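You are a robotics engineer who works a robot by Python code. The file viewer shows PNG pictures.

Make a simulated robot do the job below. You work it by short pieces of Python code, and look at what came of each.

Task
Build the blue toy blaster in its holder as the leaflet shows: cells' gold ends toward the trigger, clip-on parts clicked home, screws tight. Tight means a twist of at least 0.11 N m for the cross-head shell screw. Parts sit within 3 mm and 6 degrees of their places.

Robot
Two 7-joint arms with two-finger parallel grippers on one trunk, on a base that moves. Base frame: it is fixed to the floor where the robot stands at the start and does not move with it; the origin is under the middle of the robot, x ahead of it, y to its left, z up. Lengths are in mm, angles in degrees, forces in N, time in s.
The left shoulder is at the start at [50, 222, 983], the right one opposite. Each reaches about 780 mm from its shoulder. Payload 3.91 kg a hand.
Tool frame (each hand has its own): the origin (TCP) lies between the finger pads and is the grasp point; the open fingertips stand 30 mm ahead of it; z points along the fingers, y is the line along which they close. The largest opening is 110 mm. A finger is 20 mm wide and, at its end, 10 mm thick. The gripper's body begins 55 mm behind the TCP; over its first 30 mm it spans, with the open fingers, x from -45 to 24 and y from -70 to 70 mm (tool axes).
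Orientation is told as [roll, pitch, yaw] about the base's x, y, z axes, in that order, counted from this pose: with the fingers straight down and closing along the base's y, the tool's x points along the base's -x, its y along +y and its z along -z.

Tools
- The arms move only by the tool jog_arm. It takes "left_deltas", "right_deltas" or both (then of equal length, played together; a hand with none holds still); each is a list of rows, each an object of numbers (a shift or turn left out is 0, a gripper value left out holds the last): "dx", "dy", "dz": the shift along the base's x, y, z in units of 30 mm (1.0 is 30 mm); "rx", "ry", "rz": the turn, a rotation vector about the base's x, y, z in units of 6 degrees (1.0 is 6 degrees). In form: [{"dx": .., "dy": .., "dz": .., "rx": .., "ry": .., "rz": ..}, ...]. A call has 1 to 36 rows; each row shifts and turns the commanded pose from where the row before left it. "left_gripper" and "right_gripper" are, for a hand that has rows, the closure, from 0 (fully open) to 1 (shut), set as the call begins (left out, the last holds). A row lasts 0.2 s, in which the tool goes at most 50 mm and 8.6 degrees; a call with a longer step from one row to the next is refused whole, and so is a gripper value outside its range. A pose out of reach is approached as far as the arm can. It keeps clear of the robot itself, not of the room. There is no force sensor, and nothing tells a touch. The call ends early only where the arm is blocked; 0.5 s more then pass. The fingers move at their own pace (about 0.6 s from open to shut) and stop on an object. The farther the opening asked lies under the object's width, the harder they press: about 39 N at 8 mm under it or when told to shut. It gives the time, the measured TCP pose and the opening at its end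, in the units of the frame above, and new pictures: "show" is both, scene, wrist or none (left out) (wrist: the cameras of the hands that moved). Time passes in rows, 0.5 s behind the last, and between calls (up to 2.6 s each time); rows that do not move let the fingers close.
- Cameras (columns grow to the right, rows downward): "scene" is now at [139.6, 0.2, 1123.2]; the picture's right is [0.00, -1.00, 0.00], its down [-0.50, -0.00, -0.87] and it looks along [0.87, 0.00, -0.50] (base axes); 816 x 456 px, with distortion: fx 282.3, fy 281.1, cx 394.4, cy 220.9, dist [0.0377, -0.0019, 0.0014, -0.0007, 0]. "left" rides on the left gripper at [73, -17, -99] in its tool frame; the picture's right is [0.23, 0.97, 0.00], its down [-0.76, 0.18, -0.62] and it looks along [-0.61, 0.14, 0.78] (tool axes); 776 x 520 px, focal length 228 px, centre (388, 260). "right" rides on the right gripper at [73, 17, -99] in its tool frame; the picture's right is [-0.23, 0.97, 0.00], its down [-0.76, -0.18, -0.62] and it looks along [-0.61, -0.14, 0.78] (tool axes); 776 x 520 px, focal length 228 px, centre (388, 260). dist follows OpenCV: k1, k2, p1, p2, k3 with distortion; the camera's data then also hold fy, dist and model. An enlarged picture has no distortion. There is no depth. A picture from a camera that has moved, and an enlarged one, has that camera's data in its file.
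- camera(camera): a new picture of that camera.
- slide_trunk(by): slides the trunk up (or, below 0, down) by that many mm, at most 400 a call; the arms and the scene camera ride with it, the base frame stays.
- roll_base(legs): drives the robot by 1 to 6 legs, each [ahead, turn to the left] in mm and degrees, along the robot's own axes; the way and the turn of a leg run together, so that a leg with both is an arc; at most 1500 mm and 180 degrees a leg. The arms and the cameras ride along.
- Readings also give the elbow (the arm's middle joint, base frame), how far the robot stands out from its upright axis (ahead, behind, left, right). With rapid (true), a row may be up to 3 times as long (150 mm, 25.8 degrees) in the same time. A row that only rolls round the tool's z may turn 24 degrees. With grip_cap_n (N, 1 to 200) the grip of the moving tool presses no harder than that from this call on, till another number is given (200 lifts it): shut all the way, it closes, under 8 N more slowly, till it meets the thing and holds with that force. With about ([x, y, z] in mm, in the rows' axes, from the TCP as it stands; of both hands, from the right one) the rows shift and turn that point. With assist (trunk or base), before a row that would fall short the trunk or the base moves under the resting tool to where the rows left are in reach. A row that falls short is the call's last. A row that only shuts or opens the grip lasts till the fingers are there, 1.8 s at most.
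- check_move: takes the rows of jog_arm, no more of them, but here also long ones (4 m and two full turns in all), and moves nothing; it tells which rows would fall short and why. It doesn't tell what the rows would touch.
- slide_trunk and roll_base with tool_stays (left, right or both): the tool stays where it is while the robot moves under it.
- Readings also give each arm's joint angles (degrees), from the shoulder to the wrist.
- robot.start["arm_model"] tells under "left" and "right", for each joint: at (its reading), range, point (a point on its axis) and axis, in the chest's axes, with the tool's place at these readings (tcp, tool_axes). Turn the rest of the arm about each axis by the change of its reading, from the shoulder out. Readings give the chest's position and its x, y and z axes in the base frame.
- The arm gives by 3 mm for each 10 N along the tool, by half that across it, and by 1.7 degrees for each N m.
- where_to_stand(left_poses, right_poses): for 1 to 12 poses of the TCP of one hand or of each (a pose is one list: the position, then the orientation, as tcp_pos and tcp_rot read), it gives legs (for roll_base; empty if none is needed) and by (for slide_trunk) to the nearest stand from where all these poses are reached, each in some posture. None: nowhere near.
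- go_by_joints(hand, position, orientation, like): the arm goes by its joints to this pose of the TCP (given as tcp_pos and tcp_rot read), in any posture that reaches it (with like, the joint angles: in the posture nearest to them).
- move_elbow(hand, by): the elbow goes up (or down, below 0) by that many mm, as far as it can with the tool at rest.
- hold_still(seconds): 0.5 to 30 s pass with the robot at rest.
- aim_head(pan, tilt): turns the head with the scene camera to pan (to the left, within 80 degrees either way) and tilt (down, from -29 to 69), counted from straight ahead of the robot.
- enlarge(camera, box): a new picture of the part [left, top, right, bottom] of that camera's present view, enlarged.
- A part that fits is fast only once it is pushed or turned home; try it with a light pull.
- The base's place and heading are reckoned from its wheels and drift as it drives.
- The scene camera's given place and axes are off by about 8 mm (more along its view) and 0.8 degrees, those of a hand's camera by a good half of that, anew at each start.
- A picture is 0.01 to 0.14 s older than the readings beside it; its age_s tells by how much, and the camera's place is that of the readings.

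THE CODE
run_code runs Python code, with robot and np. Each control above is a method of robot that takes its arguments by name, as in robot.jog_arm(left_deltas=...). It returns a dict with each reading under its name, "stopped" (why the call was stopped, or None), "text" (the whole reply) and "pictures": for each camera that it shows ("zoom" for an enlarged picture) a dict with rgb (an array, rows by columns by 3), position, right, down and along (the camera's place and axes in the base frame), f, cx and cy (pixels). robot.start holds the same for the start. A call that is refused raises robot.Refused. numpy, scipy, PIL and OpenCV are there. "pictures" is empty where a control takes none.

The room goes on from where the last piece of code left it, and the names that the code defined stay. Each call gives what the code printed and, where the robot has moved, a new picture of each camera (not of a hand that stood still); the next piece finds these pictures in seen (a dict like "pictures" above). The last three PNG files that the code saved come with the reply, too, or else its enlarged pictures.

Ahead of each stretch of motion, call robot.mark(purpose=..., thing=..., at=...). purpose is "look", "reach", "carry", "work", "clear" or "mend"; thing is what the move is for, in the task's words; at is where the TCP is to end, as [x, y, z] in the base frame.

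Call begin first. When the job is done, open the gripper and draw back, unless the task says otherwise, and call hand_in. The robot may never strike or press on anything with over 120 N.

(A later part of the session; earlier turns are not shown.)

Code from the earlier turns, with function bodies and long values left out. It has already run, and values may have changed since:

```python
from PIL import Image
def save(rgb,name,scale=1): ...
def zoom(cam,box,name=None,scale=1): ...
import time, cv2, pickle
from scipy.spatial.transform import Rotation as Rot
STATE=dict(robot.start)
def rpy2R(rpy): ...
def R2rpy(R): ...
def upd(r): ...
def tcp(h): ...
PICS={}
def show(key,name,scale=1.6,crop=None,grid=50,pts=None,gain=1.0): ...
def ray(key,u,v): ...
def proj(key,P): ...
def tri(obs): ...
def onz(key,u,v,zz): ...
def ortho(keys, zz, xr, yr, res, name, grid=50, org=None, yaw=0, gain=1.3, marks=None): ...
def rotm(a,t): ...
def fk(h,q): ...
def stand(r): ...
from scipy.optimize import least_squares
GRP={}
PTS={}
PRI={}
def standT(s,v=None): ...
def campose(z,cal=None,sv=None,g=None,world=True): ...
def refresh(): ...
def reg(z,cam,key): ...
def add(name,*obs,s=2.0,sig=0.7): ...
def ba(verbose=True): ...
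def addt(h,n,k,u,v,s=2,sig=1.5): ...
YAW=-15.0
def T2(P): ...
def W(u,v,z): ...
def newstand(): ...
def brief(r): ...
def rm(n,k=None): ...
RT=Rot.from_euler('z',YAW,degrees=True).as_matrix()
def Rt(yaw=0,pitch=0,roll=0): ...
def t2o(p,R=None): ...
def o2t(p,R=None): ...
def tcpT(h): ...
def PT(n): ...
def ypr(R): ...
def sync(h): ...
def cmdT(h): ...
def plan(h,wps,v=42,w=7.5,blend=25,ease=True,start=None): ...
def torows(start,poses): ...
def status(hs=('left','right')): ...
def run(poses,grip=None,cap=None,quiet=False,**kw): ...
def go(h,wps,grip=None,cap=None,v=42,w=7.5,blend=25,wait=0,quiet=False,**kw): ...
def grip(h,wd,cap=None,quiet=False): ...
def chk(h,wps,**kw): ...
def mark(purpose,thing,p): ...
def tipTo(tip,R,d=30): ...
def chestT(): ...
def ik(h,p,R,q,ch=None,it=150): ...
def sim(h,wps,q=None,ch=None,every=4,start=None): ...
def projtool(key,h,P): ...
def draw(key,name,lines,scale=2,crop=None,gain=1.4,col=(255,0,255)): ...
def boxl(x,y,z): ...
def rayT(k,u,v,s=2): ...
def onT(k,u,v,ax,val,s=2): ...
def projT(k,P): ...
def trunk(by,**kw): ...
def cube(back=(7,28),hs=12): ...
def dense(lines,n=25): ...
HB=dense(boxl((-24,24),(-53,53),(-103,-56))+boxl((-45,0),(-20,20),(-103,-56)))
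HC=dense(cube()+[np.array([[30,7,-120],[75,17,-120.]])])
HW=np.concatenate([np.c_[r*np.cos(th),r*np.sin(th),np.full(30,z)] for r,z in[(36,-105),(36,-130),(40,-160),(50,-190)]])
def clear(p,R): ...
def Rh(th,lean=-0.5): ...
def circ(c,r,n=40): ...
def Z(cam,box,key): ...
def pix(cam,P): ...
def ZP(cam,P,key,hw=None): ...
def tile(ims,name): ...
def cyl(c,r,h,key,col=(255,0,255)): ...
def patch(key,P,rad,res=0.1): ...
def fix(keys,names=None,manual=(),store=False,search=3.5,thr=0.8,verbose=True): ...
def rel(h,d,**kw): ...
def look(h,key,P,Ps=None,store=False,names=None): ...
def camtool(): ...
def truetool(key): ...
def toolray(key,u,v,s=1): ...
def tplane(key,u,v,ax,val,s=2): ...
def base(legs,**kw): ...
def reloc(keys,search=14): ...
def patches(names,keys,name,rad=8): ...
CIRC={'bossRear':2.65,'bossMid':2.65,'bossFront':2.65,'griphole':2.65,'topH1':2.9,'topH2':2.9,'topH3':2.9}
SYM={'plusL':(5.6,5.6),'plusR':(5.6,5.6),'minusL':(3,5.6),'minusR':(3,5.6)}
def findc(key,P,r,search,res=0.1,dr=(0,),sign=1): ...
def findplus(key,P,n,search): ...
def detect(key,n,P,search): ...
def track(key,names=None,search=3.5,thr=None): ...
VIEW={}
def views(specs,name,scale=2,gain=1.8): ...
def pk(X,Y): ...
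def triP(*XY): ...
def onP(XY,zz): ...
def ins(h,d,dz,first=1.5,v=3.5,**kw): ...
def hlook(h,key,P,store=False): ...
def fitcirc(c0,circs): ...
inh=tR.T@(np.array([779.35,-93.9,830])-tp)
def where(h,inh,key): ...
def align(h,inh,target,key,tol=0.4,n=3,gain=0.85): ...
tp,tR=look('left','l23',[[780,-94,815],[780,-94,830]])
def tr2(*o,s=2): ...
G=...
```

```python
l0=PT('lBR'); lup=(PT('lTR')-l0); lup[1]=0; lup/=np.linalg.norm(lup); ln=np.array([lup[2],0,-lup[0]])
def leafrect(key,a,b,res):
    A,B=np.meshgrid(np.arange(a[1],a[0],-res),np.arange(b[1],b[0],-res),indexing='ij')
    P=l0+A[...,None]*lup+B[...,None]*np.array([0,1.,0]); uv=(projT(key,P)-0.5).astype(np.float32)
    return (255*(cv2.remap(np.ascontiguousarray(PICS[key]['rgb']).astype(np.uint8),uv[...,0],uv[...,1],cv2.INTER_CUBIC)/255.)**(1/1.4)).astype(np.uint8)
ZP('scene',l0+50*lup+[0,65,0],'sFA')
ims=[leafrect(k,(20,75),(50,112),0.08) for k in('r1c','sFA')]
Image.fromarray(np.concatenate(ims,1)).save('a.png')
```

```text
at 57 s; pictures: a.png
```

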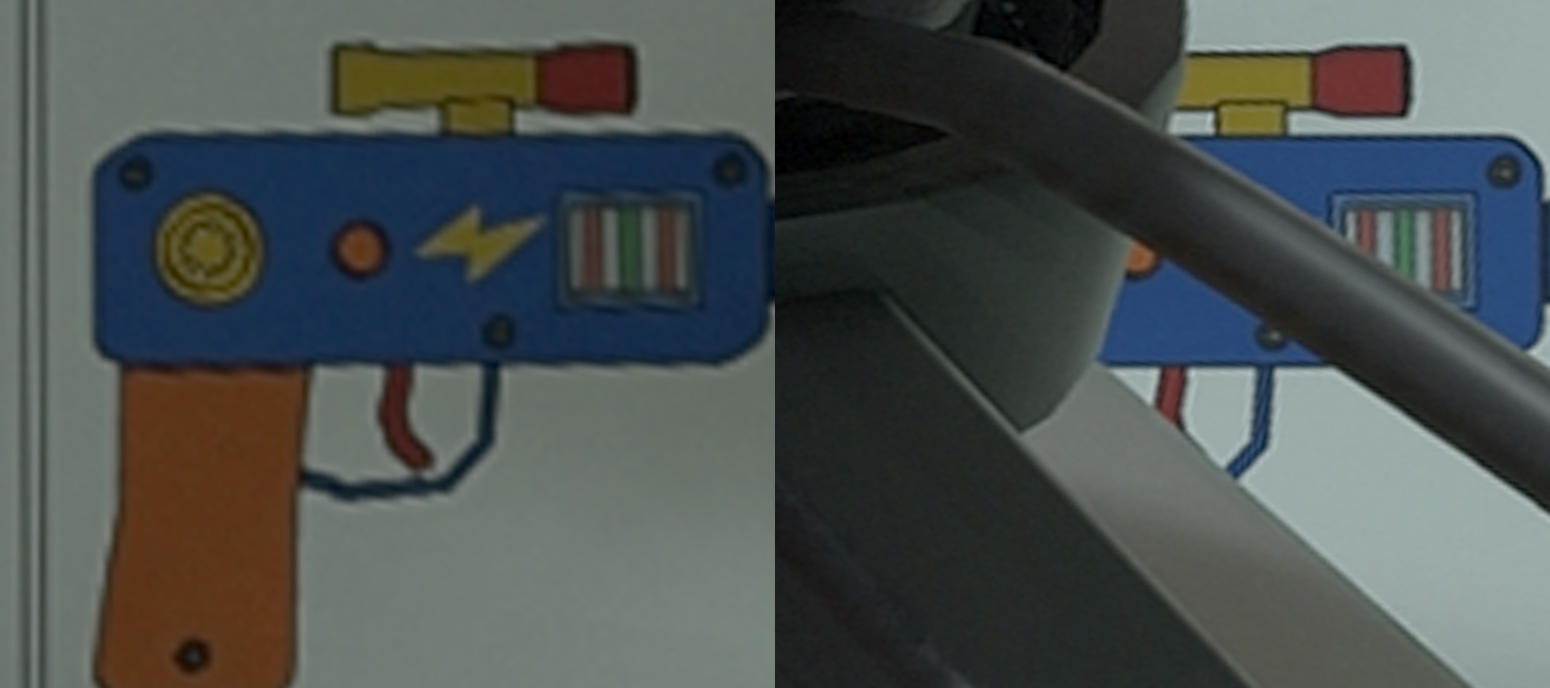

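```python
mark('clear','speaker',[781,-94,900])
rel('left',[0,0,2.5],grip=21.5,wait=1,quiet=True)
trunk(45)
th=PT('trigHole'); Rg=Rt(88)
wl=[tipTo([850,10,900],Rt(20)),tipTo([1000,160,900],Rt(60)),tipTo([th[0],th[1],875],Rg),tipTo([th[0],th[1],845],Rg)]
sim('left',wl+[tipTo([th[0],th[1],811],Rg)],every=3)
for p,R in plan('left',wl)[::2]:
    pt,Rr=o2t(p,R); P=pt+np.r_[HB,HC*[1,-1,1],HW]@Rr.T; d=(P-l0)@ln; print(np.round(np.min(np.maximum(-d,P[:,1]-43))),end=' ')
mark('reach','trigger',[th[0],th[1],841])
go('left',wl,grip=28,blend=15)
tp,tR=hlook('left','l24',[th,PT('trigTip')])
views([('l24',None,776,520,cyl(th,5.7,17.5,'l24'))],'a.png',1.6)
```

```text
0 [794. -75. 902.] [ 120.   36. -109.  113.  -68.   81.  -65.] e0.0 elb [ 879.  198. 1131.]
3 [862.  22. 930.] [ 129.   57. -113.  117.  -68.   90.  -62.] e0.0 elb [ 870.  310. 1113.]
6 [944. 104. 930.] [ 132.   72. -118.  109.  -74.   98.  -60.] e0.0 elb [ 851.  374. 1076.]
9 [1034.  162.  924.] [ 131.   73. -121.   90.  -79.   98.  -59.] e0.0 elb [ 850.  379. 1067.]
12 [1130.  168.  896.] [ 118.   60. -123.   58.  -74.   91.  -58.] e0.0 elb [ 881.  314. 1077.]
14 [1133.  168.  841.] [ 112.   61. -124.   59.  -74.   83.  -58.] e0.0 elb [ 885.  313. 1059.]
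219.0 189.0 146.0 93.0 68.0 34.0 23.0 left t 62.7 tcp [1133.2  169.2  874.2] ypr [87.8  0.2 -0. ] err [ 0.3  0.9 -0.8] [-0.  -0.2 -0.2] w 28.4 
   q [115.1, 60.2, -121.6, 58.4, -74.7, 88.3, -58.2] elb [ 884.  315. 1067.] chest z 1007.4
l24w fix [0. 0. 0.] [0. 0. 0.] {}
true tool [1133.89  169.3   874.66] [87.79  0.1  -0.24]
at 63 s; pictures: scene, right, left, a.png
```

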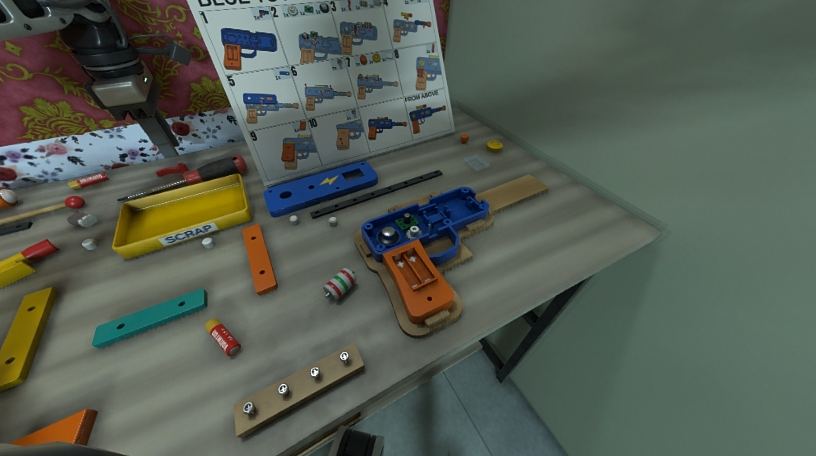

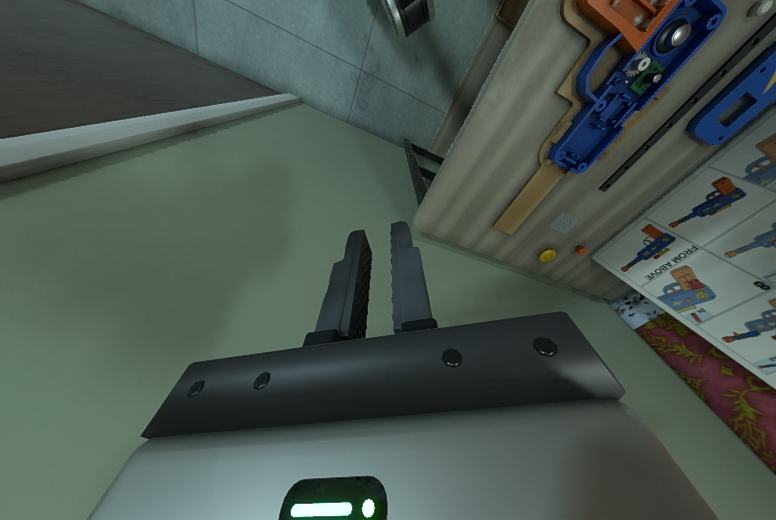

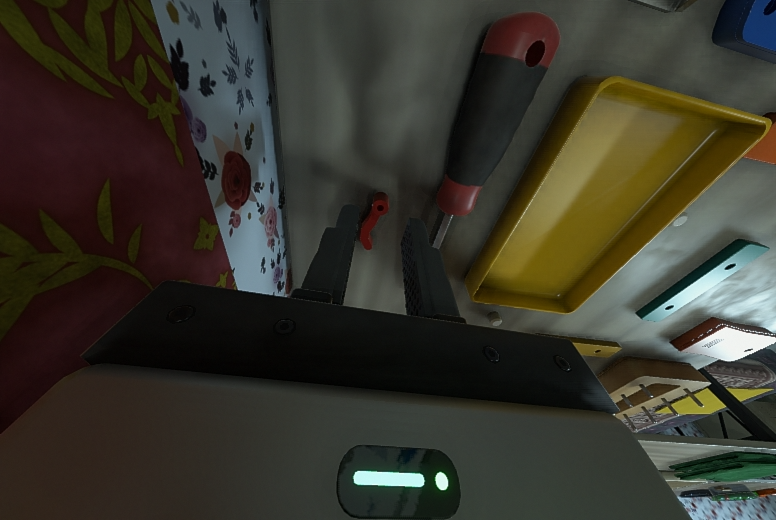

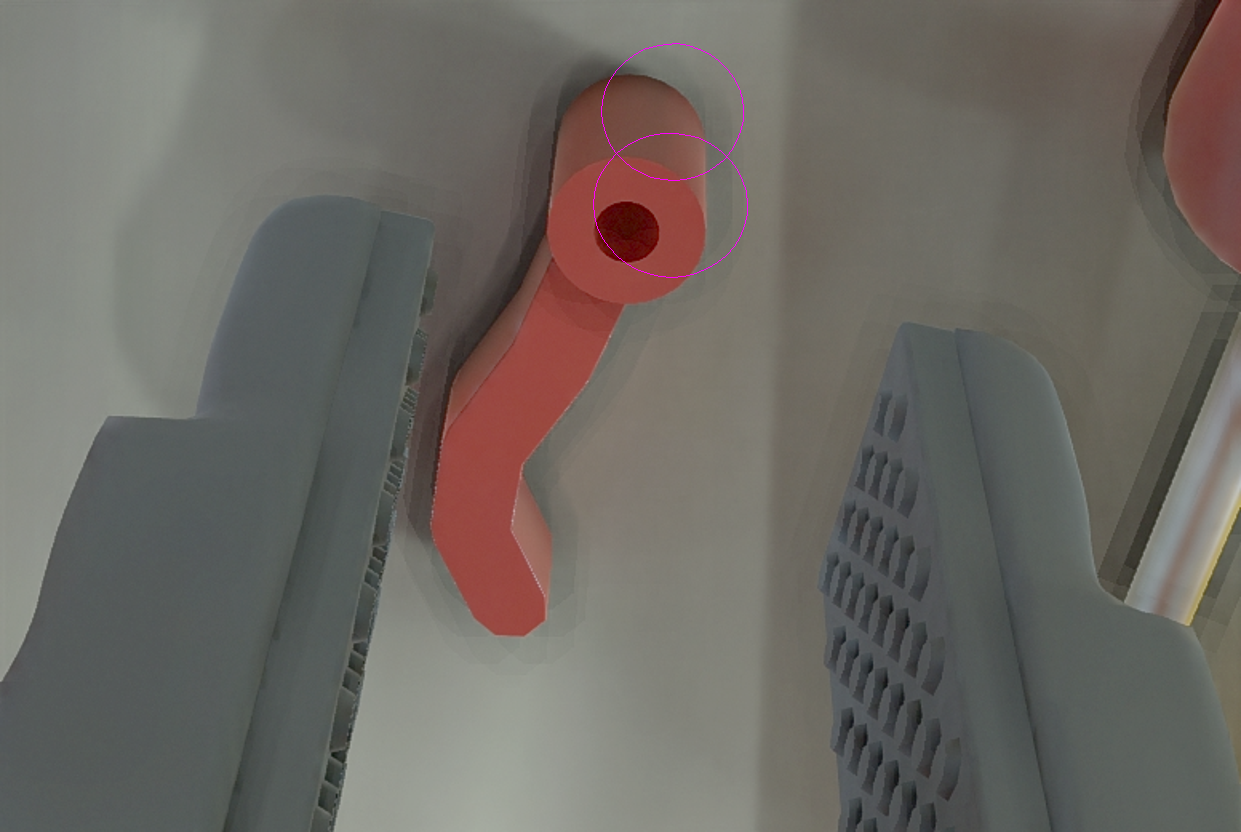

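```python
add('trigHole',('l24',627,232),s=1.6); rm('trigTip')
add('sdHole',('l24w',0,0),s=1) if False else None
ba(False); th=PT('trigHole'); tp,tR=truetool('l24'); print(th,tp,tR.T@(th-tp))
x=fitcirc(th,[(th[2],6,[(549,225),(570,178),(627,157),(685,178),(705,235),(680,287),(628,304),(570,283)],0.5,1),(800,6,[(565,110),(590,84),(632,75),(675,88),(700,120)],0.5,0.3)])
for zz in(810,811,812): 
    a=onP((517,634),zz); b=onP((553,262),zz); c=onP((623,305),zz); b2=onP((515,342),zz); c2=onP((588,383),zz)
    print(zz,a,np.degrees(np.arctan2(a[1]-th[1],a[0]-th[0])),np.linalg.norm((a-th)[:2]),'first seg',np.degrees(np.arctan2(*((b2+c2)/2-th)[1::-1])),np.degrees(np.arctan2(*(b2+c2-b-c)[1::-1])))
```

```text
[1134.71  168.93  817.14] [1132.83  167.08  874.38] [-2.16 -1.72 57.23]
centre [1134.73  169.23] z,r [816.6    5.98 800.46   5.97] rms 0.0877785948345796
810 [1137.42  212.31  810.  ] 86.42917533671391 43.468170739041064 first seg 76.87842466594977 76.52947177115654
811 [1137.46  211.59  811.  ] 86.32069880974373 42.7504384191778 first seg 76.3198998545789 76.52947177115483
812 [1137.49  210.87  812.  ] 86.20851810449359 42.032864570357866 first seg 75.72280582403714 76.52947177115476
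at 63 s; pictures: none, as the robot has not moved
```

```python
p,R=cmdT('left'); d=np.array([1134.7,169.1,840.7])-tp
go('left',[(p+[d[0],d[1],-15],R),(p+d,R)],v=12,blend=4,wait=1)
ZP('left',[1134.7,180,815],'l25'); views([('l25',None,776,520,[])],'a.png',1.6)
```

```text
left t 63.8 tcp [1134.5  168.2  840.7] ypr [87.8  0.1 -0. ] err [-0.4 -1.1 -0.6] [-0.  -0.1 -0.2] w 28.4 
   q [111.0, 60.9, -121.5, 59.1, -74.7, 84.3, -58.3] elb [ 885.  316. 1056.] chest z 1007.4
at 64 s; pictures: scene, left, a.png
```

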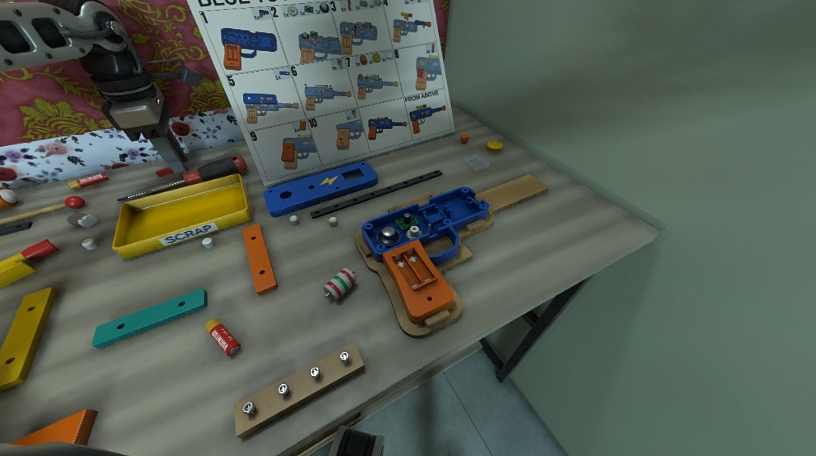

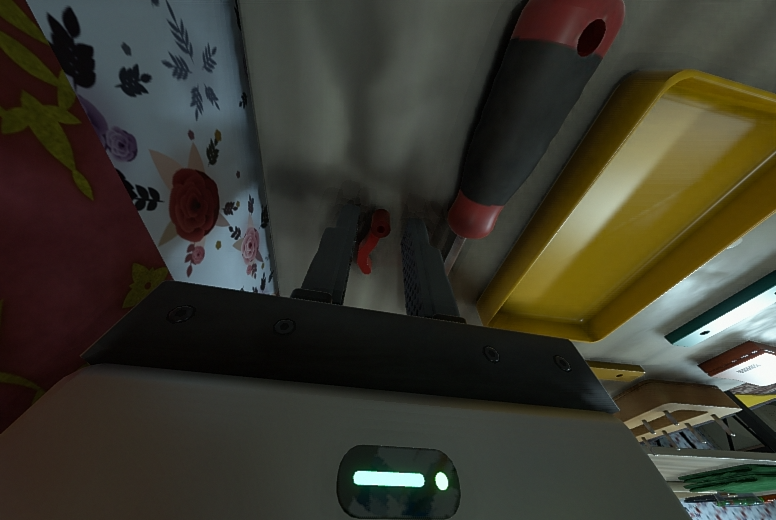

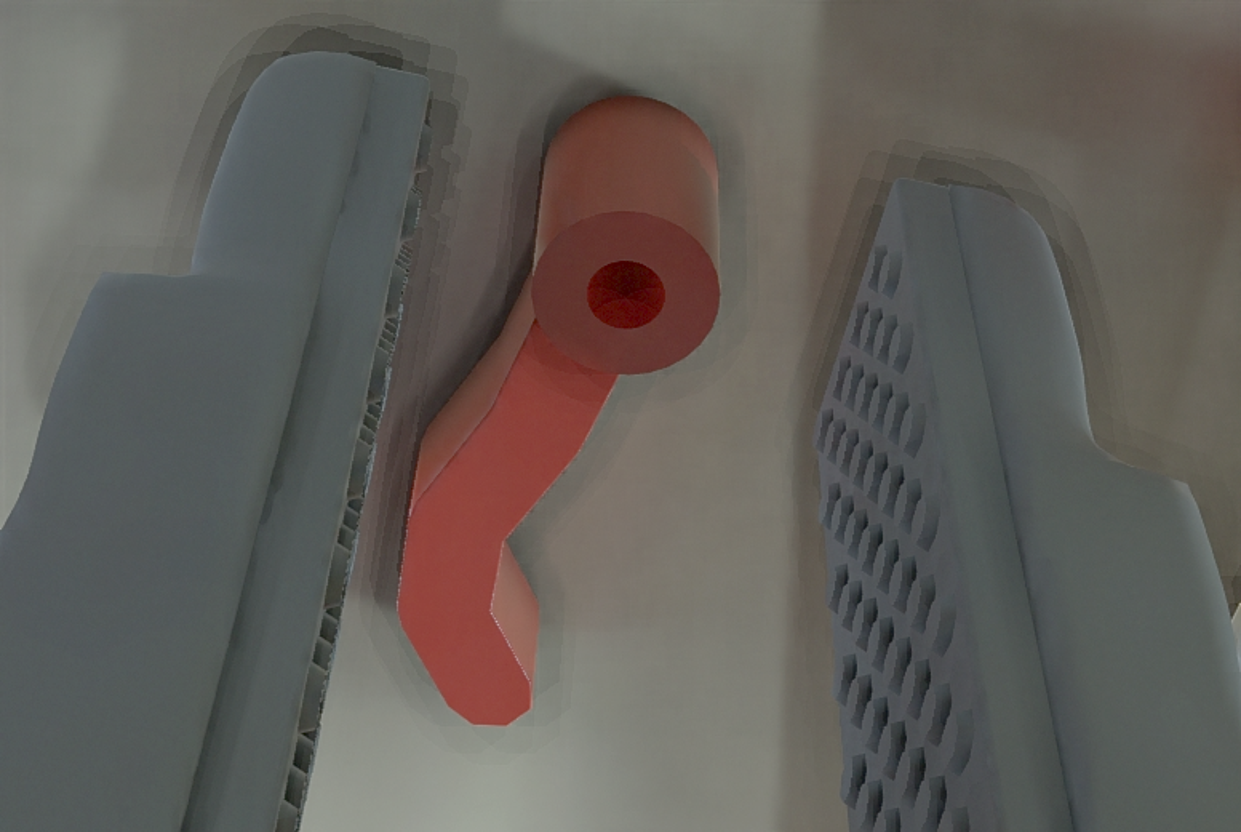

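```python
def fitT(circs,c0=(0,0)):
    def res(x):
        o=[]
        for i,cc in enumerate(circs):
            z,r=x[2+2*i:4+2*i]
            o+=[(np.linalg.norm(tplane(*pk(*q),2,z,1)[:2]-x[:2])-r)/0.05 for q in cc[2]]; o+=[(z-cc[0])/cc[3],(r-cc[1])/cc[4]]
        return o
    s=least_squares(res,list(c0)+[v for cc in circs for v in cc[:2]],loss='soft_l1'); print('tool centre',s.x[:2],'z,r',s.x[2:]); return s.x
fitT([(24,6,[(532,290),(560,235),(626,211),(690,233),(720,295),(692,351),(630,374),(560,348)],1.5,0.05),(40.4,6,[(552,140),(580,109),(630,96),(680,110),(712,148)],1.5,0.05)])
grip('left',0,cap=20,quiet=True); print(STATE['left_width'])
ZP('left',[1134.7,180,815],'l26')
p,R=cmdT('left'); pin=(PT('pinTrig')+PT('trigBoss'))/2; Rp=Rt(191.4)
wl=[(p+[0,0,70],R),tipTo([990,150,900],Rt(115)),tipTo([850,-20,900],Rt(160)),tipTo([pin[0],pin[1],880],Rp),tipTo([pin[0],pin[1],849],Rp)]
sim('left',wl,every=4)
for pp,RR in plan('left',wl)[::2]:
    pt,Rr=o2t(pp,RR); P=pt+np.r_[HB,HC*[1,-1,1],HW]@Rr.T; d=(P-l0)@ln; print(np.round(np.min(np.maximum(-d,P[:,1]-43))),end=' ')
mark('carry','trigger',wl[-1][0])
go('left',wl,blend=15,wait=1)
tp,tR=look('left','l27',[[760,-149,820],[760,-149,855],[725,-155,850]])
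views([(k,[750,-149,843],420,420,cyl(PT('pinTrig'),2,15,k,(0,255,0))) for k in('l27','l27s')],'a.png')
```

```text
tool centre [-0.85 -0.94] z,r [25.47  5.93 41.28  5.99]
10.8
0 [1135.  169.  865.] [ 114.   60. -121.   58.  -75.   87.  -58.] e0.0 elb [ 885.  313. 1063.]
4 [1026.  155.  925.] [ 131.   73. -121.   92.  -79.   99.  -16.] e0.0 elb [ 851.  379. 1067.]
8 [922.  67. 930.] [ 132.   65. -119.  111.  -71.   93.   38.] e0.0 elb [ 861.  348. 1096.]
12 [834. -43. 926.] [ 130.   42. -117.  112.  -63.   81.   86.] e0.0 elb [ 869.  242. 1150.]
16 [ 761. -149.  894.] [ 125.   17. -117.  101.  -58.   71.  121.] e0.0 elb [ 840.  116. 1167.]
17 [ 761. -149.  879.] [ 124.   16. -118.  102.  -60.   69.  122.] e0.0 elb [ 841.  112. 1161.]
24.0 21.0 41.0 81.0 108.0 141.0 176.0 207.0 227.0 left t 69.0 tcp [ 759.5 -150.3  877. ] ypr [-168.7   -0.1    0.2] err [-1.3 -0.8 -2. ] [ 0.2  0.1 -0.1] w 10.8 
   q [123.9, 15.9, -118.7, 101.4, -59.2, 68.6, 121.9] elb [ 840.  110. 1162.] chest z 1008.4
l27w fix [ 0.02  0.18 -0.15] [ 1.56  0.47 -0.14] {'bossRear': 0.17, 'bossMid': 0.08, 'bossFront': 0.08, 'griphole': 0.18, 'minusL': 0.31}
l27sw fix [ 0.13 -0.09 -0.04] [1.05 1.29 0.34] {'bossRear': 0.55, 'bossMid': 0.12, 'bossFront': 0.45, 'topH2': 0.28, 'strip7': 0.17, 'strip8': 0.26, 'plusL': 0.26, 'plusR': 0.22}
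true tool [ 760.76 -150.65  877.77] [-168.33   -0.08    0.21]
at 69 s; pictures: scene, left, a.png
```

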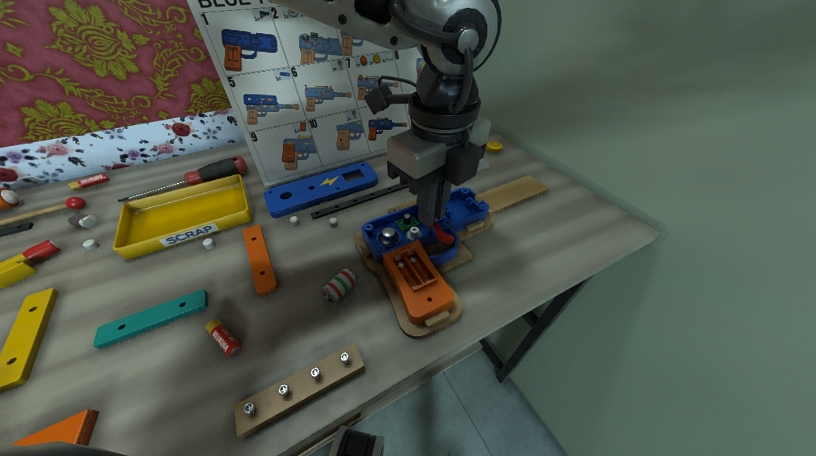

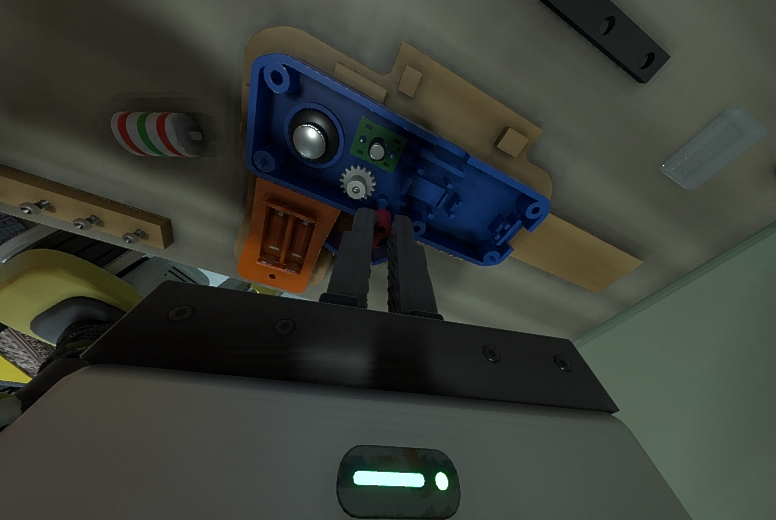

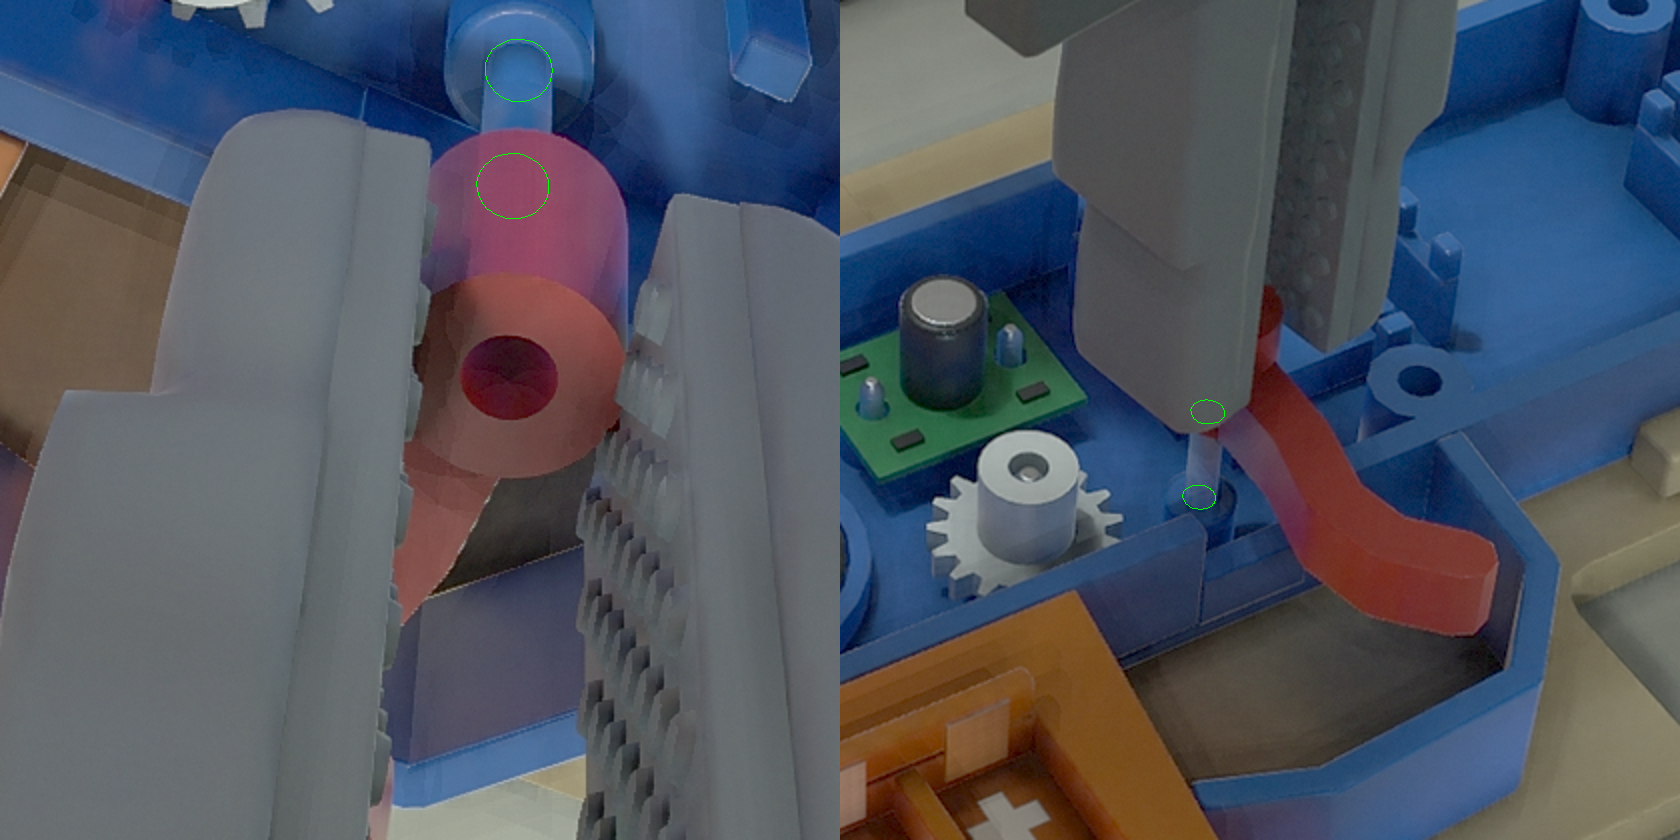

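```python
SRC5=r'''
SHN=[n for n in PTS if n.startswith(('boss','pin','peg','plus','minus','grip','mp','fork','notch','side','ring')) or n in('gearBoss','trigBoss','pcbBoss1')]
SH0={n:PT(n).copy() for n in SHN}; SH=np.zeros(3); SHC=np.array([770,-150,0.])
def S(p,sh=None):
    sh=SH if sh is None else sh
    return (np.asarray(p,float)-SHC)@Rot.from_euler('z',sh[2],degrees=True).as_matrix().T+SHC+np.r_[sh[:2],0]
def Sinv(p): return (np.asarray(p,float)-SHC-np.r_[SH[:2],0])@Rot.from_euler('z',SH[2],degrees=True).as_matrix()+SHC
def applySH():
    for n in SH0: PTS[n]=RT@S(SH0[n])
def fixall(keys,search=3.5,verbose=True,free=0.6):
    obs=[(k,n,uv) for k in keys for n,(uv,b) in track(k,None,search).items()]
    gs=sorted({PICS[k]['grp'] for k in keys}); zs={PICS[k]['grp']:PICS[k] for k in keys}; s0=SH.copy()
    def res(x):
        o=[]; cp={g:campose(zs[g],g=x[3+6*i:9+6*i]) for i,g in enumerate(gs)}
        for k,n,uv in obs:
            zz=PICS[k]; R,p=cp[zz['grp']]; X=RT@S(SH0[n],x[:3]) if n in SH0 else PTS[n]
            q=(X-p)@R; sg=np.hypot(0.35,0.1*zz['f']/q[2]); e=(np.array([zz['cx'],zz['cy']])+zz['f']*q[:2]/q[2]-uv)/sg
            o+=list(e/(1+e@e/9)**0.25)
        return np.r_[o,(x[:3]-s0)/[free,free,free*0.7],x[3:]/np.tile(np.r_[[np.radians(0.1)]*3,[1.1]*3],len(gs))]
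    s=least_squares(res,np.r_[SH,np.concatenate([GRP.get(g,np.zeros(6)) for g in gs])],x_scale=[1,1,1]+([1e-3]*3+[1]*3)*len(gs))
    SH[:]=s.x[:3]; applySH()
    for i,g in enumerate(gs): GRP[g]=s.x[3+6*i:9+6*i]
    for zz in PICS.values():
        if zz['grp'] in gs: zz['R'],zz['p']=campose(zz)
    if verbose:
        print('shell',SH)
        for k0 in keys: print(' ',k0,{n:round(float(np.linalg.norm(onT(k,uv[0],uv[1],2,PT(n)[2],1)-PT(n))),2) for k,n,uv in obs if k==k0})
def look(h,key,P,Ps=None,other=False):
    Z(h,[130,0,630,335],key+'w'); ZP(h,P,key)
    ZP('scene',[PT('bossRear'),PT('bossFront'),PT('griphole'),PT('strip8'),PT('strip1'),PT('ohole')],key+'sw'); ZP('scene',P if Ps is None else Ps,key+'s')
    ks=[key+'w',key+'sw']
    if other:
        o='left' if h=='right' else 'right'; ZP(o,[PT('bossRear'),PT('bossFront'),PT('griphole')],key+'ow'); ZP(o,P,key+'o'); ks.append(key+'ow')
    fixall(ks); tp,tR=truetool(key); print('true tool',tp,ypr(tR)); return tp,tR
_ba=ba
def ba(verbose=True):
    for n in SH0: PTS[n]=RT@SH0[n]; PRI[n]=(PTS[n].copy(),0.02)
    _ba(verbose); applySH()
'''
exec(SRC5)
ZP('scene',[PT('bossRear'),PT('bossFront'),PT('griphole'),PT('strip8'),PT('strip1'),PT('ohole')],'l27sw')
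fixall(['l27w','l27sw']); tp,tR=truetool('l27'); print(tp,ypr(tR))
x=fitT([(25.4,6,[(470,277),(515,274),(565,286),(603,320),(620,362),(600,432),(560,468),(505,477),(455,463)],0.6,0.05),(25.4,2.45,[(461,374),(510,335),(558,378),(510,419)],0.6,0.3),(41.6,6,[(445,160),(480,135),(520,128),(565,138),(600,163),(622,200)],0.6,0.05)])
inh=np.array([x[0],x[1],x[6]]); c=tp+tR@inh; pin=(PT('pinTrig')+PT('trigBoss'))/2; print('hub bottom',c,'pin',pin)
zt=c[2]+10.5
print('tip',onP((1478,570),zt),onP((1492,555),zt)); a=onP((1484,567),zt)-c; print(np.degrees(np.arctan2(a[1],a[0])),np.linalg.norm(a[:2]))
b,b2=[tplane(*pk(*q),2,31,1) for q in((499,479),(463,541))]; dd=tR@(b2-b); print('first seg',np.degrees(np.arctan2(dd[1],dd[0])))
```

```text
shell [ 0.41 -0.16 -0.28]
  l27w {'bossRear': 0.05, 'bossMid': 0.07, 'bossFront': 0.06, 'griphole': 0.2, 'minusL': 0.32}
  l27sw {'bossRear': 0.14, 'bossMid': 0.02, 'bossFront': 0.09, 'topH1': 0.11, 'topH2': 0.02, 'strip7': 0.08, 'strip8': 0.14, 'ohole': 0.18, 'ohole2': 0.12, 'plusL': 0.06, 'plusR': 0.03}
[ 761.2  -150.69  877.76] [-168.55   -0.08    0.18]
tool centre [-0.92 -0.49] z,r [25.5   5.91 25.52  2.46 41.41  6.03]
hub bottom [ 760.14 -150.26  836.36] pin [ 761.25 -149.58  826.52]
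tip [ 717.45 -155.19  846.86] [ 718.51 -157.81  846.86]
-172.31663101672908 43.02592895790143
first seg 177.5416263282905
at 69 s; pictures: 251_zoom.png, 252_zoom.png
```

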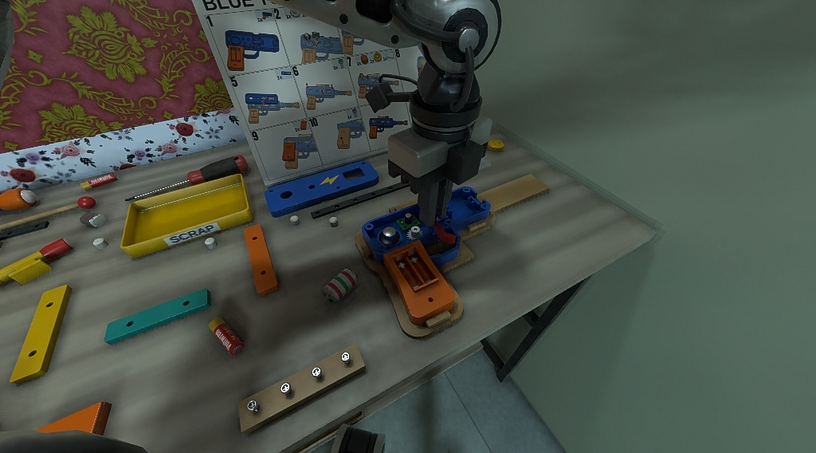

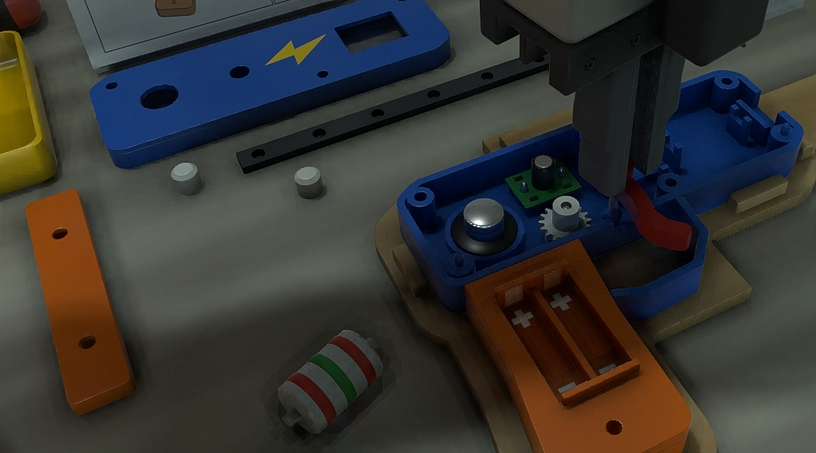

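```python
def Rz(a): return Rot.from_euler('z',a,degrees=True).as_matrix()
def where(h,inh,key):
    Z(h,[130,0,630,335],key); fix(key,list(SH0.keys()&(CIRC.keys()|SYM.keys()))+['topH1x'],verbose=False); tp,tR=truetool(key); c=tp+tR@inh; print('part at',c,ypr(tR)); return c
p,R=cmdT('left'); d=pin-c
go('left',[(p+[0.85*d[0],0.85*d[1],-0.5],Rz(2.2)@R)],quiet=True)
c,d=align('left',inh,pin,'l28',tol=0.5,n=2)
mark('work','trigger',[761,-150,860])
if np.hypot(*d)<0.7:
    ins('left',d*0.5,819-c[2]-2,first=0.7,v=4)
    tp,tR=look('left','l29',[[760,-149,820],[760,-149,835],[725,-155,830]]); print(tp+tR@inh)
    views([(k,[750,-149,828],420,420,[]) for k in('l29','l29s')],'a.png')
```

```text
part at [ 761.32 -149.05  836.45] [-166.53   -0.05    0.05]
part at [ 761.39 -149.06  836.47] [-166.56   -0.06    0.07]
part at [ 761.41 -149.03  836.5 ] [-166.58   -0.06    0.08]
left over [-0.16 -0.55]
left t 71.7 tcp [ 760.7 -150.3  859.8] ypr [-166.6   -0.     0.2] err [-0.8 -0.2  0.8] [ 0.2  0.  -0.2] w 10.8 
   q [122.5, 15.5, -120.3, 102.0, -60.9, 66.3, 124.4] elb [ 842.  103. 1161.] chest z 1008.5
shell [ 0.77 -0.2  -0.09]
  l29w {'bossRear': 0.07, 'bossFront': 0.15, 'griphole': 0.18, 'minusL': 0.4, 'minusR': 0.25}
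  l29sw {'bossRear': 0.06, 'bossMid': 0.04, 'topH1': 0.1, 'topH2': 0.13, 'strip7': 0.1, 'strip8': 0.08, 'ohole': 0.14, 'ohole2': 0.07, 'plusL': 0.06, 'plusR': 0.05}
true tool [ 762.99 -150.2   860.6 ] [-166.57   -0.04    0.09]
[ 761.96 -149.87  819.2 ]
at 72 s; pictures: scene, left, a.png
```

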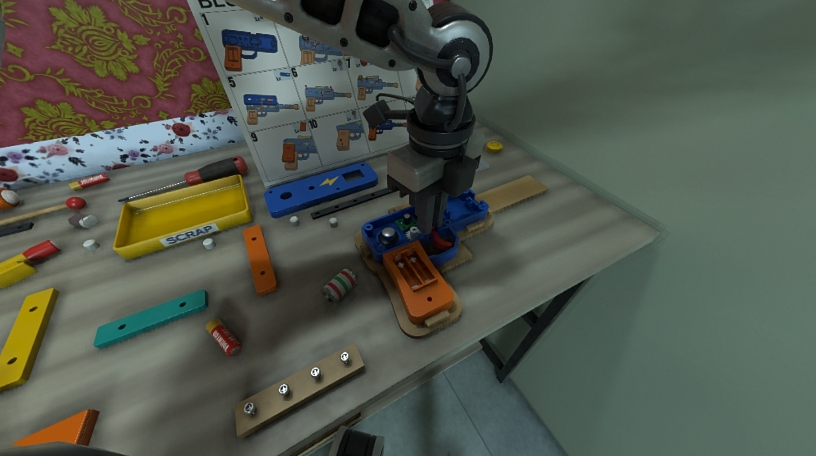

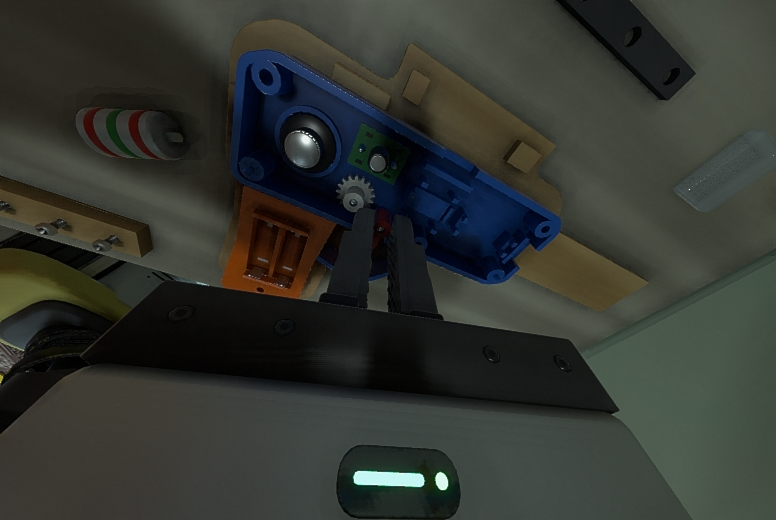

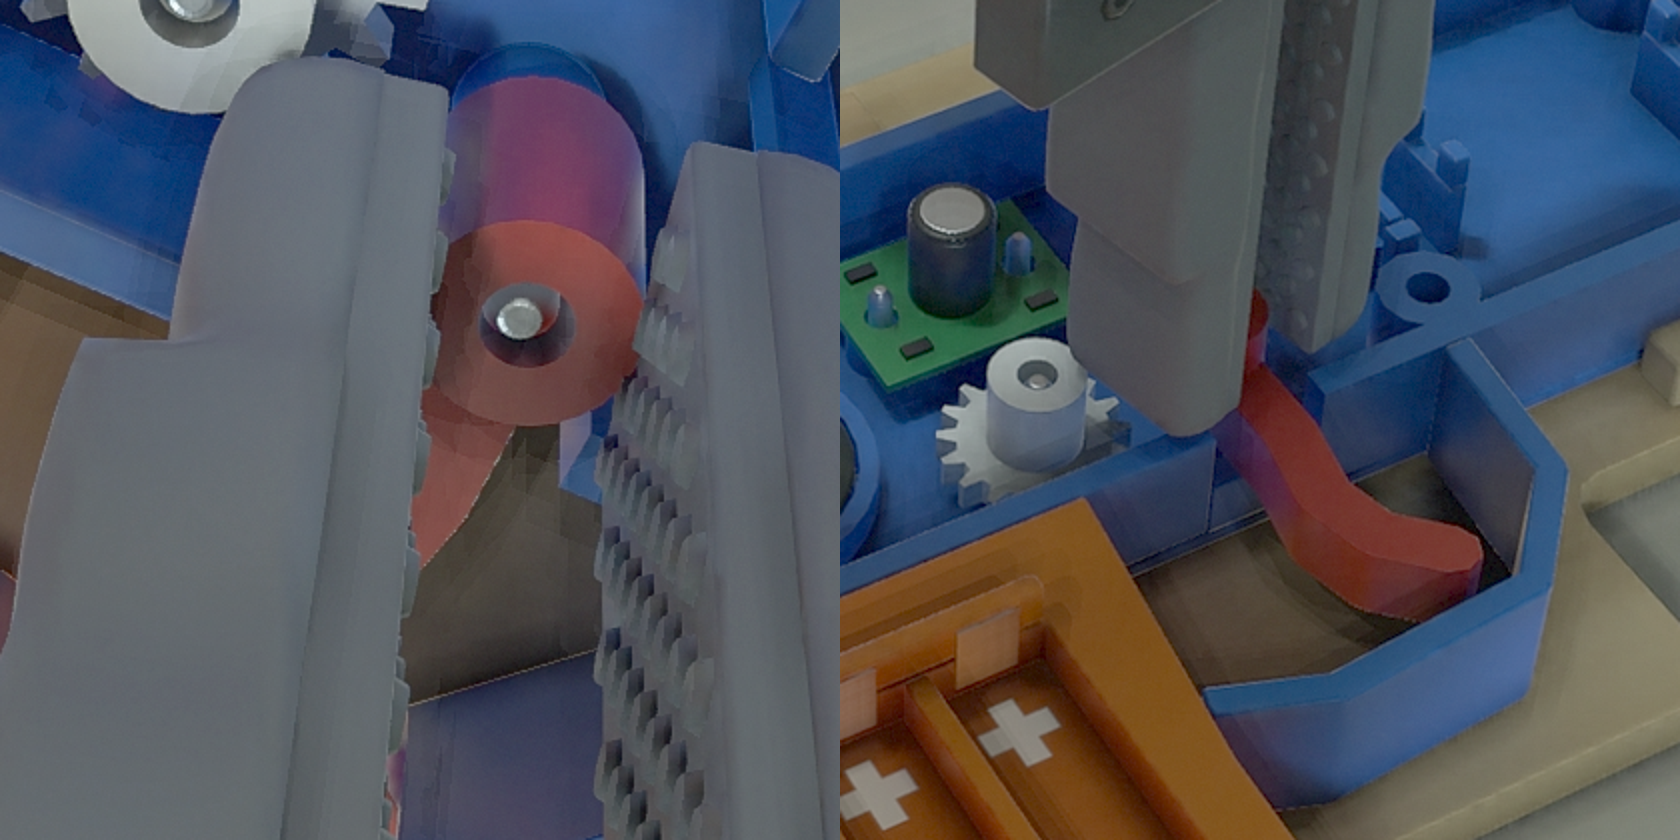

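```python
mark('clear','trigger',[761,-150,895])
rel('left',[0,0,2],grip=18,wait=1,quiet=True)
p,R=cmdT('left')
dc=(PT('drumL')+PT('drumR'))/2; da=PT('drumR')-PT('drumL'); yd_=np.degrees(np.arctan2(da[1],da[0]))+180; print(dc,yd_)
Rd=Rt(yd_)
run({'left':plan('left',[(p+[0,0,22],R)],v=25)},quiet=True)
mark('reach','drum',[dc[0],dc[1],839])
wl=[tipTo([752,-80,875],Rt(152)),tipTo([dc[0],dc[1],850],Rd)]
a=plan('left',wl,blend=15); a+=plan('left',[tipTo([dc[0],dc[1],809],Rd)],v=14,start=a[-1])
run({'left':a},grip={'left':44})
tp,tR=look('left','l30',dc)
views([('l30',None,776,520,[])],'a.png',1.5)
ZP('scene',[[760,-150,830],[720,-155,830]],'s30t'); zt=829.5
views([('s30t',[745,-150,828],400,330,[projT('s30t',np.array([S([760.5,-149.5,835]),S([760.5,-149.5,zt]),S([747,-149.5,zt]),S([733.5,-147.5,zt]),S([718.8,-157,zt])]))])],'b.png')
```

```text
[742.37  -7.1  813.11] 112.9122074163547
left t 76.3 tcp [742.6  -6.7 839.1] ypr [113.   -0.1  -0.1] err [0.2 0.4 0.1] [-0.1  0.1  0.1] w 44.0 
   q [119.6, 42.2, -115.9, 135.2, -77.8, 71.4, 58.4] elb [ 885.  231. 1117.] chest z 1008.6
shell [ 0.57 -0.21 -0.09]
  l30w {'griphole': 0.19, 'ohole': 0.07, 'plusL': 0.02, 'plusR': 0.12}
  l30sw {'bossMid': 0.02, 'bossFront': 0.09, 'strip1': 0.09, 'strip2': 0.15, 'strip3': 0.13, 'ohole': 0.02, 'ohole2': 0.04, 'plusL': 0.08, 'plusR': 0.03}
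true tool [742.43  -7.39 839.98] [112.98  -0.06  -0.17]
at 76 s; pictures: scene, left, a.png, b.png
```

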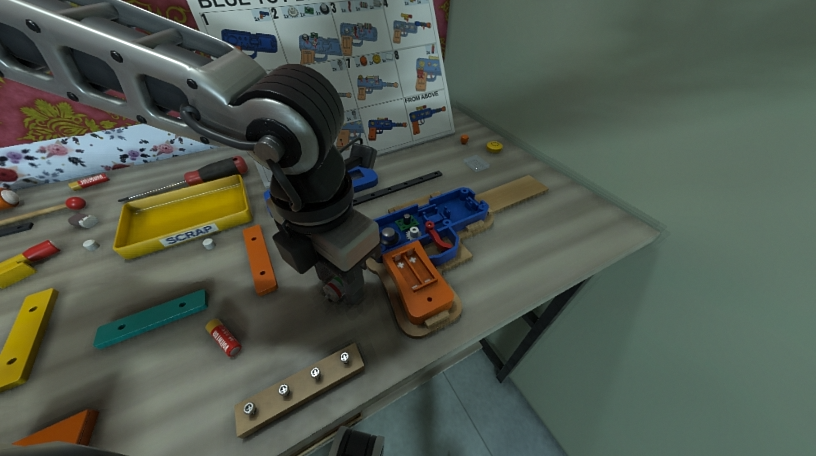

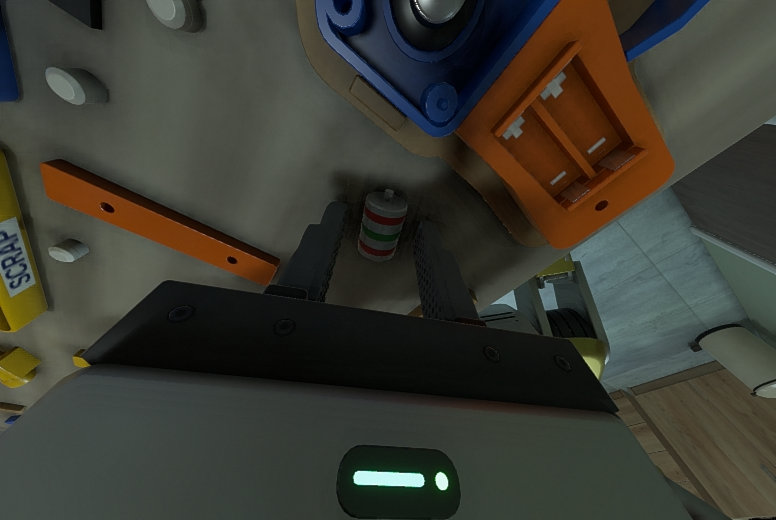

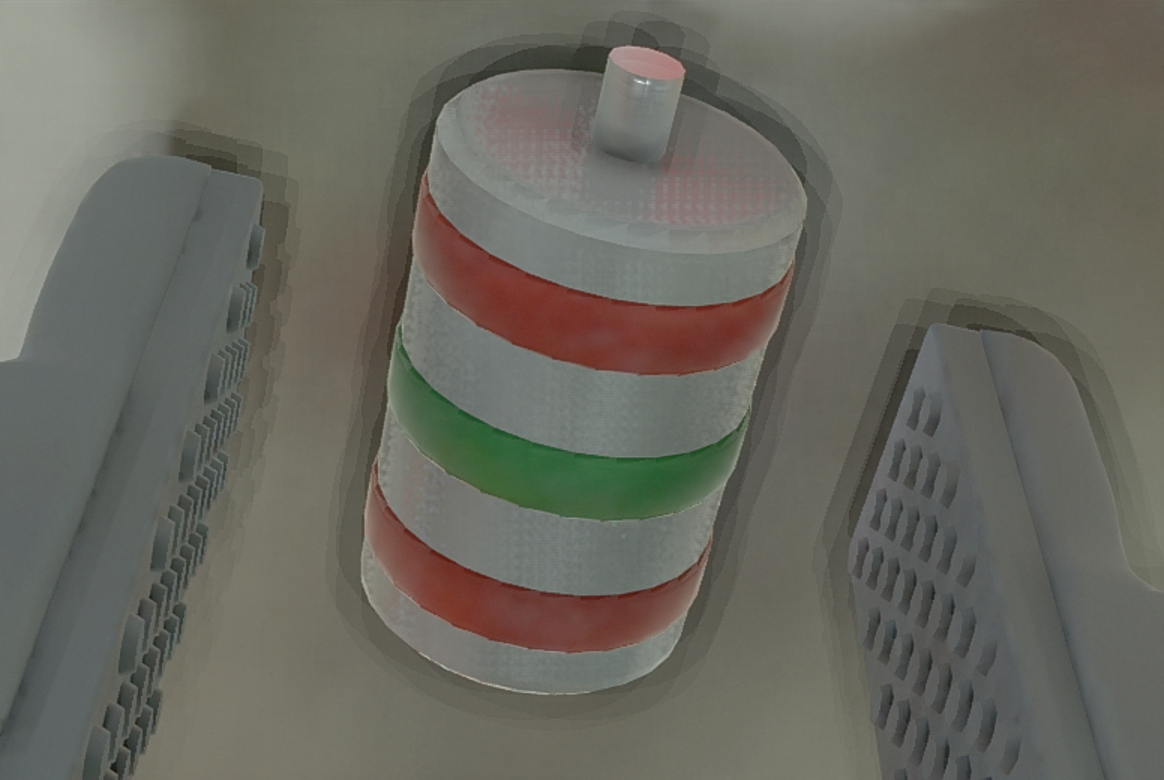

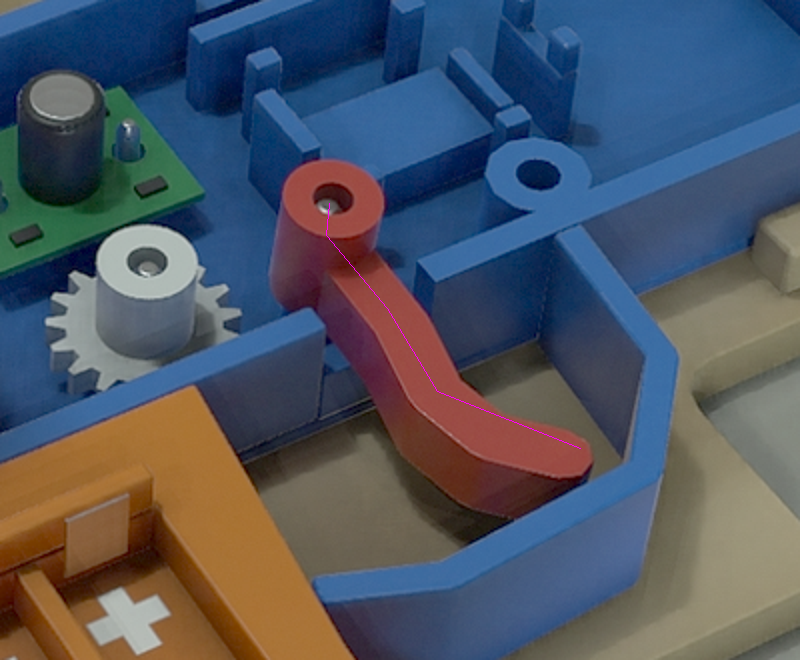

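```python
grip('left',0,cap=15,quiet=True); print(STATE['left_width'])
p,R=cmdT('left'); tg=S([781.4,-216.25,826]); Rp=Rt(90+SH[2])
wl=[(p+[0,0,55],R),tipTo([765,-120,872],Rt(101)),tipTo([tg[0],tg[1],868],Rp),tipTo([tg[0],tg[1],831],Rp)]
mark('carry','drum',wl[-1][0])
go('left',wl[:3],blend=12,quiet=True) if False else None
a=plan('left',wl[:3],blend=12); a+=plan('left',[tipTo([tg[0],tg[1],841],Rp)],v=14,start=a[-1])
run({'left':a})
tp,tR=look('left','l31',[[781,-190,830],[781,-245,830],[781,-216,858]],other=True)
views([(k,[781,-216,838],400,400,[]) for k in('l31','l31s')],'a.png'); V1=dict(VIEW)
```

```text
22.7
left t 80.6 tcp [ 780.3 -216.   869.8] ypr [90.   0.1  0.2] err [-1.5  0.5 -1.2] [ 0.2 -0.1  0.1] w 22.7 
   q [109.8, 9.6, -107.1, 81.9, -68.5, 80.3, 16.7] elb [ 844.   64. 1101.] chest z 1008.1
shell [ 0.64 -0.07 -0.09]
  l31w {'bossFront': 0.03, 'strip3': 0.06}
  l31sw {'bossRear': 0.19, 'bossMid': 0.1, 'topH1': 0.18, 'topH2': 0.11, 'strip1': 0.15, 'strip2': 0.22, 'strip3': 0.16, 'strip7': 0.03, 'strip8': 0.06, 'ohole': 0.27, 'ohole2': 0.09, 'plusL': 0.04, 'plusR': 0.11}
  l31ow {'bossRear': 0.07, 'bossMid': 0.08, 'bossFront': 0.15, 'strip1': 0.07, 'strip7': 0.08, 'plusR': 0.16}
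true tool [ 780.76 -216.64  870.33] [89.96  0.07  0.21]
at 81 s; pictures: scene, left, a.png
```

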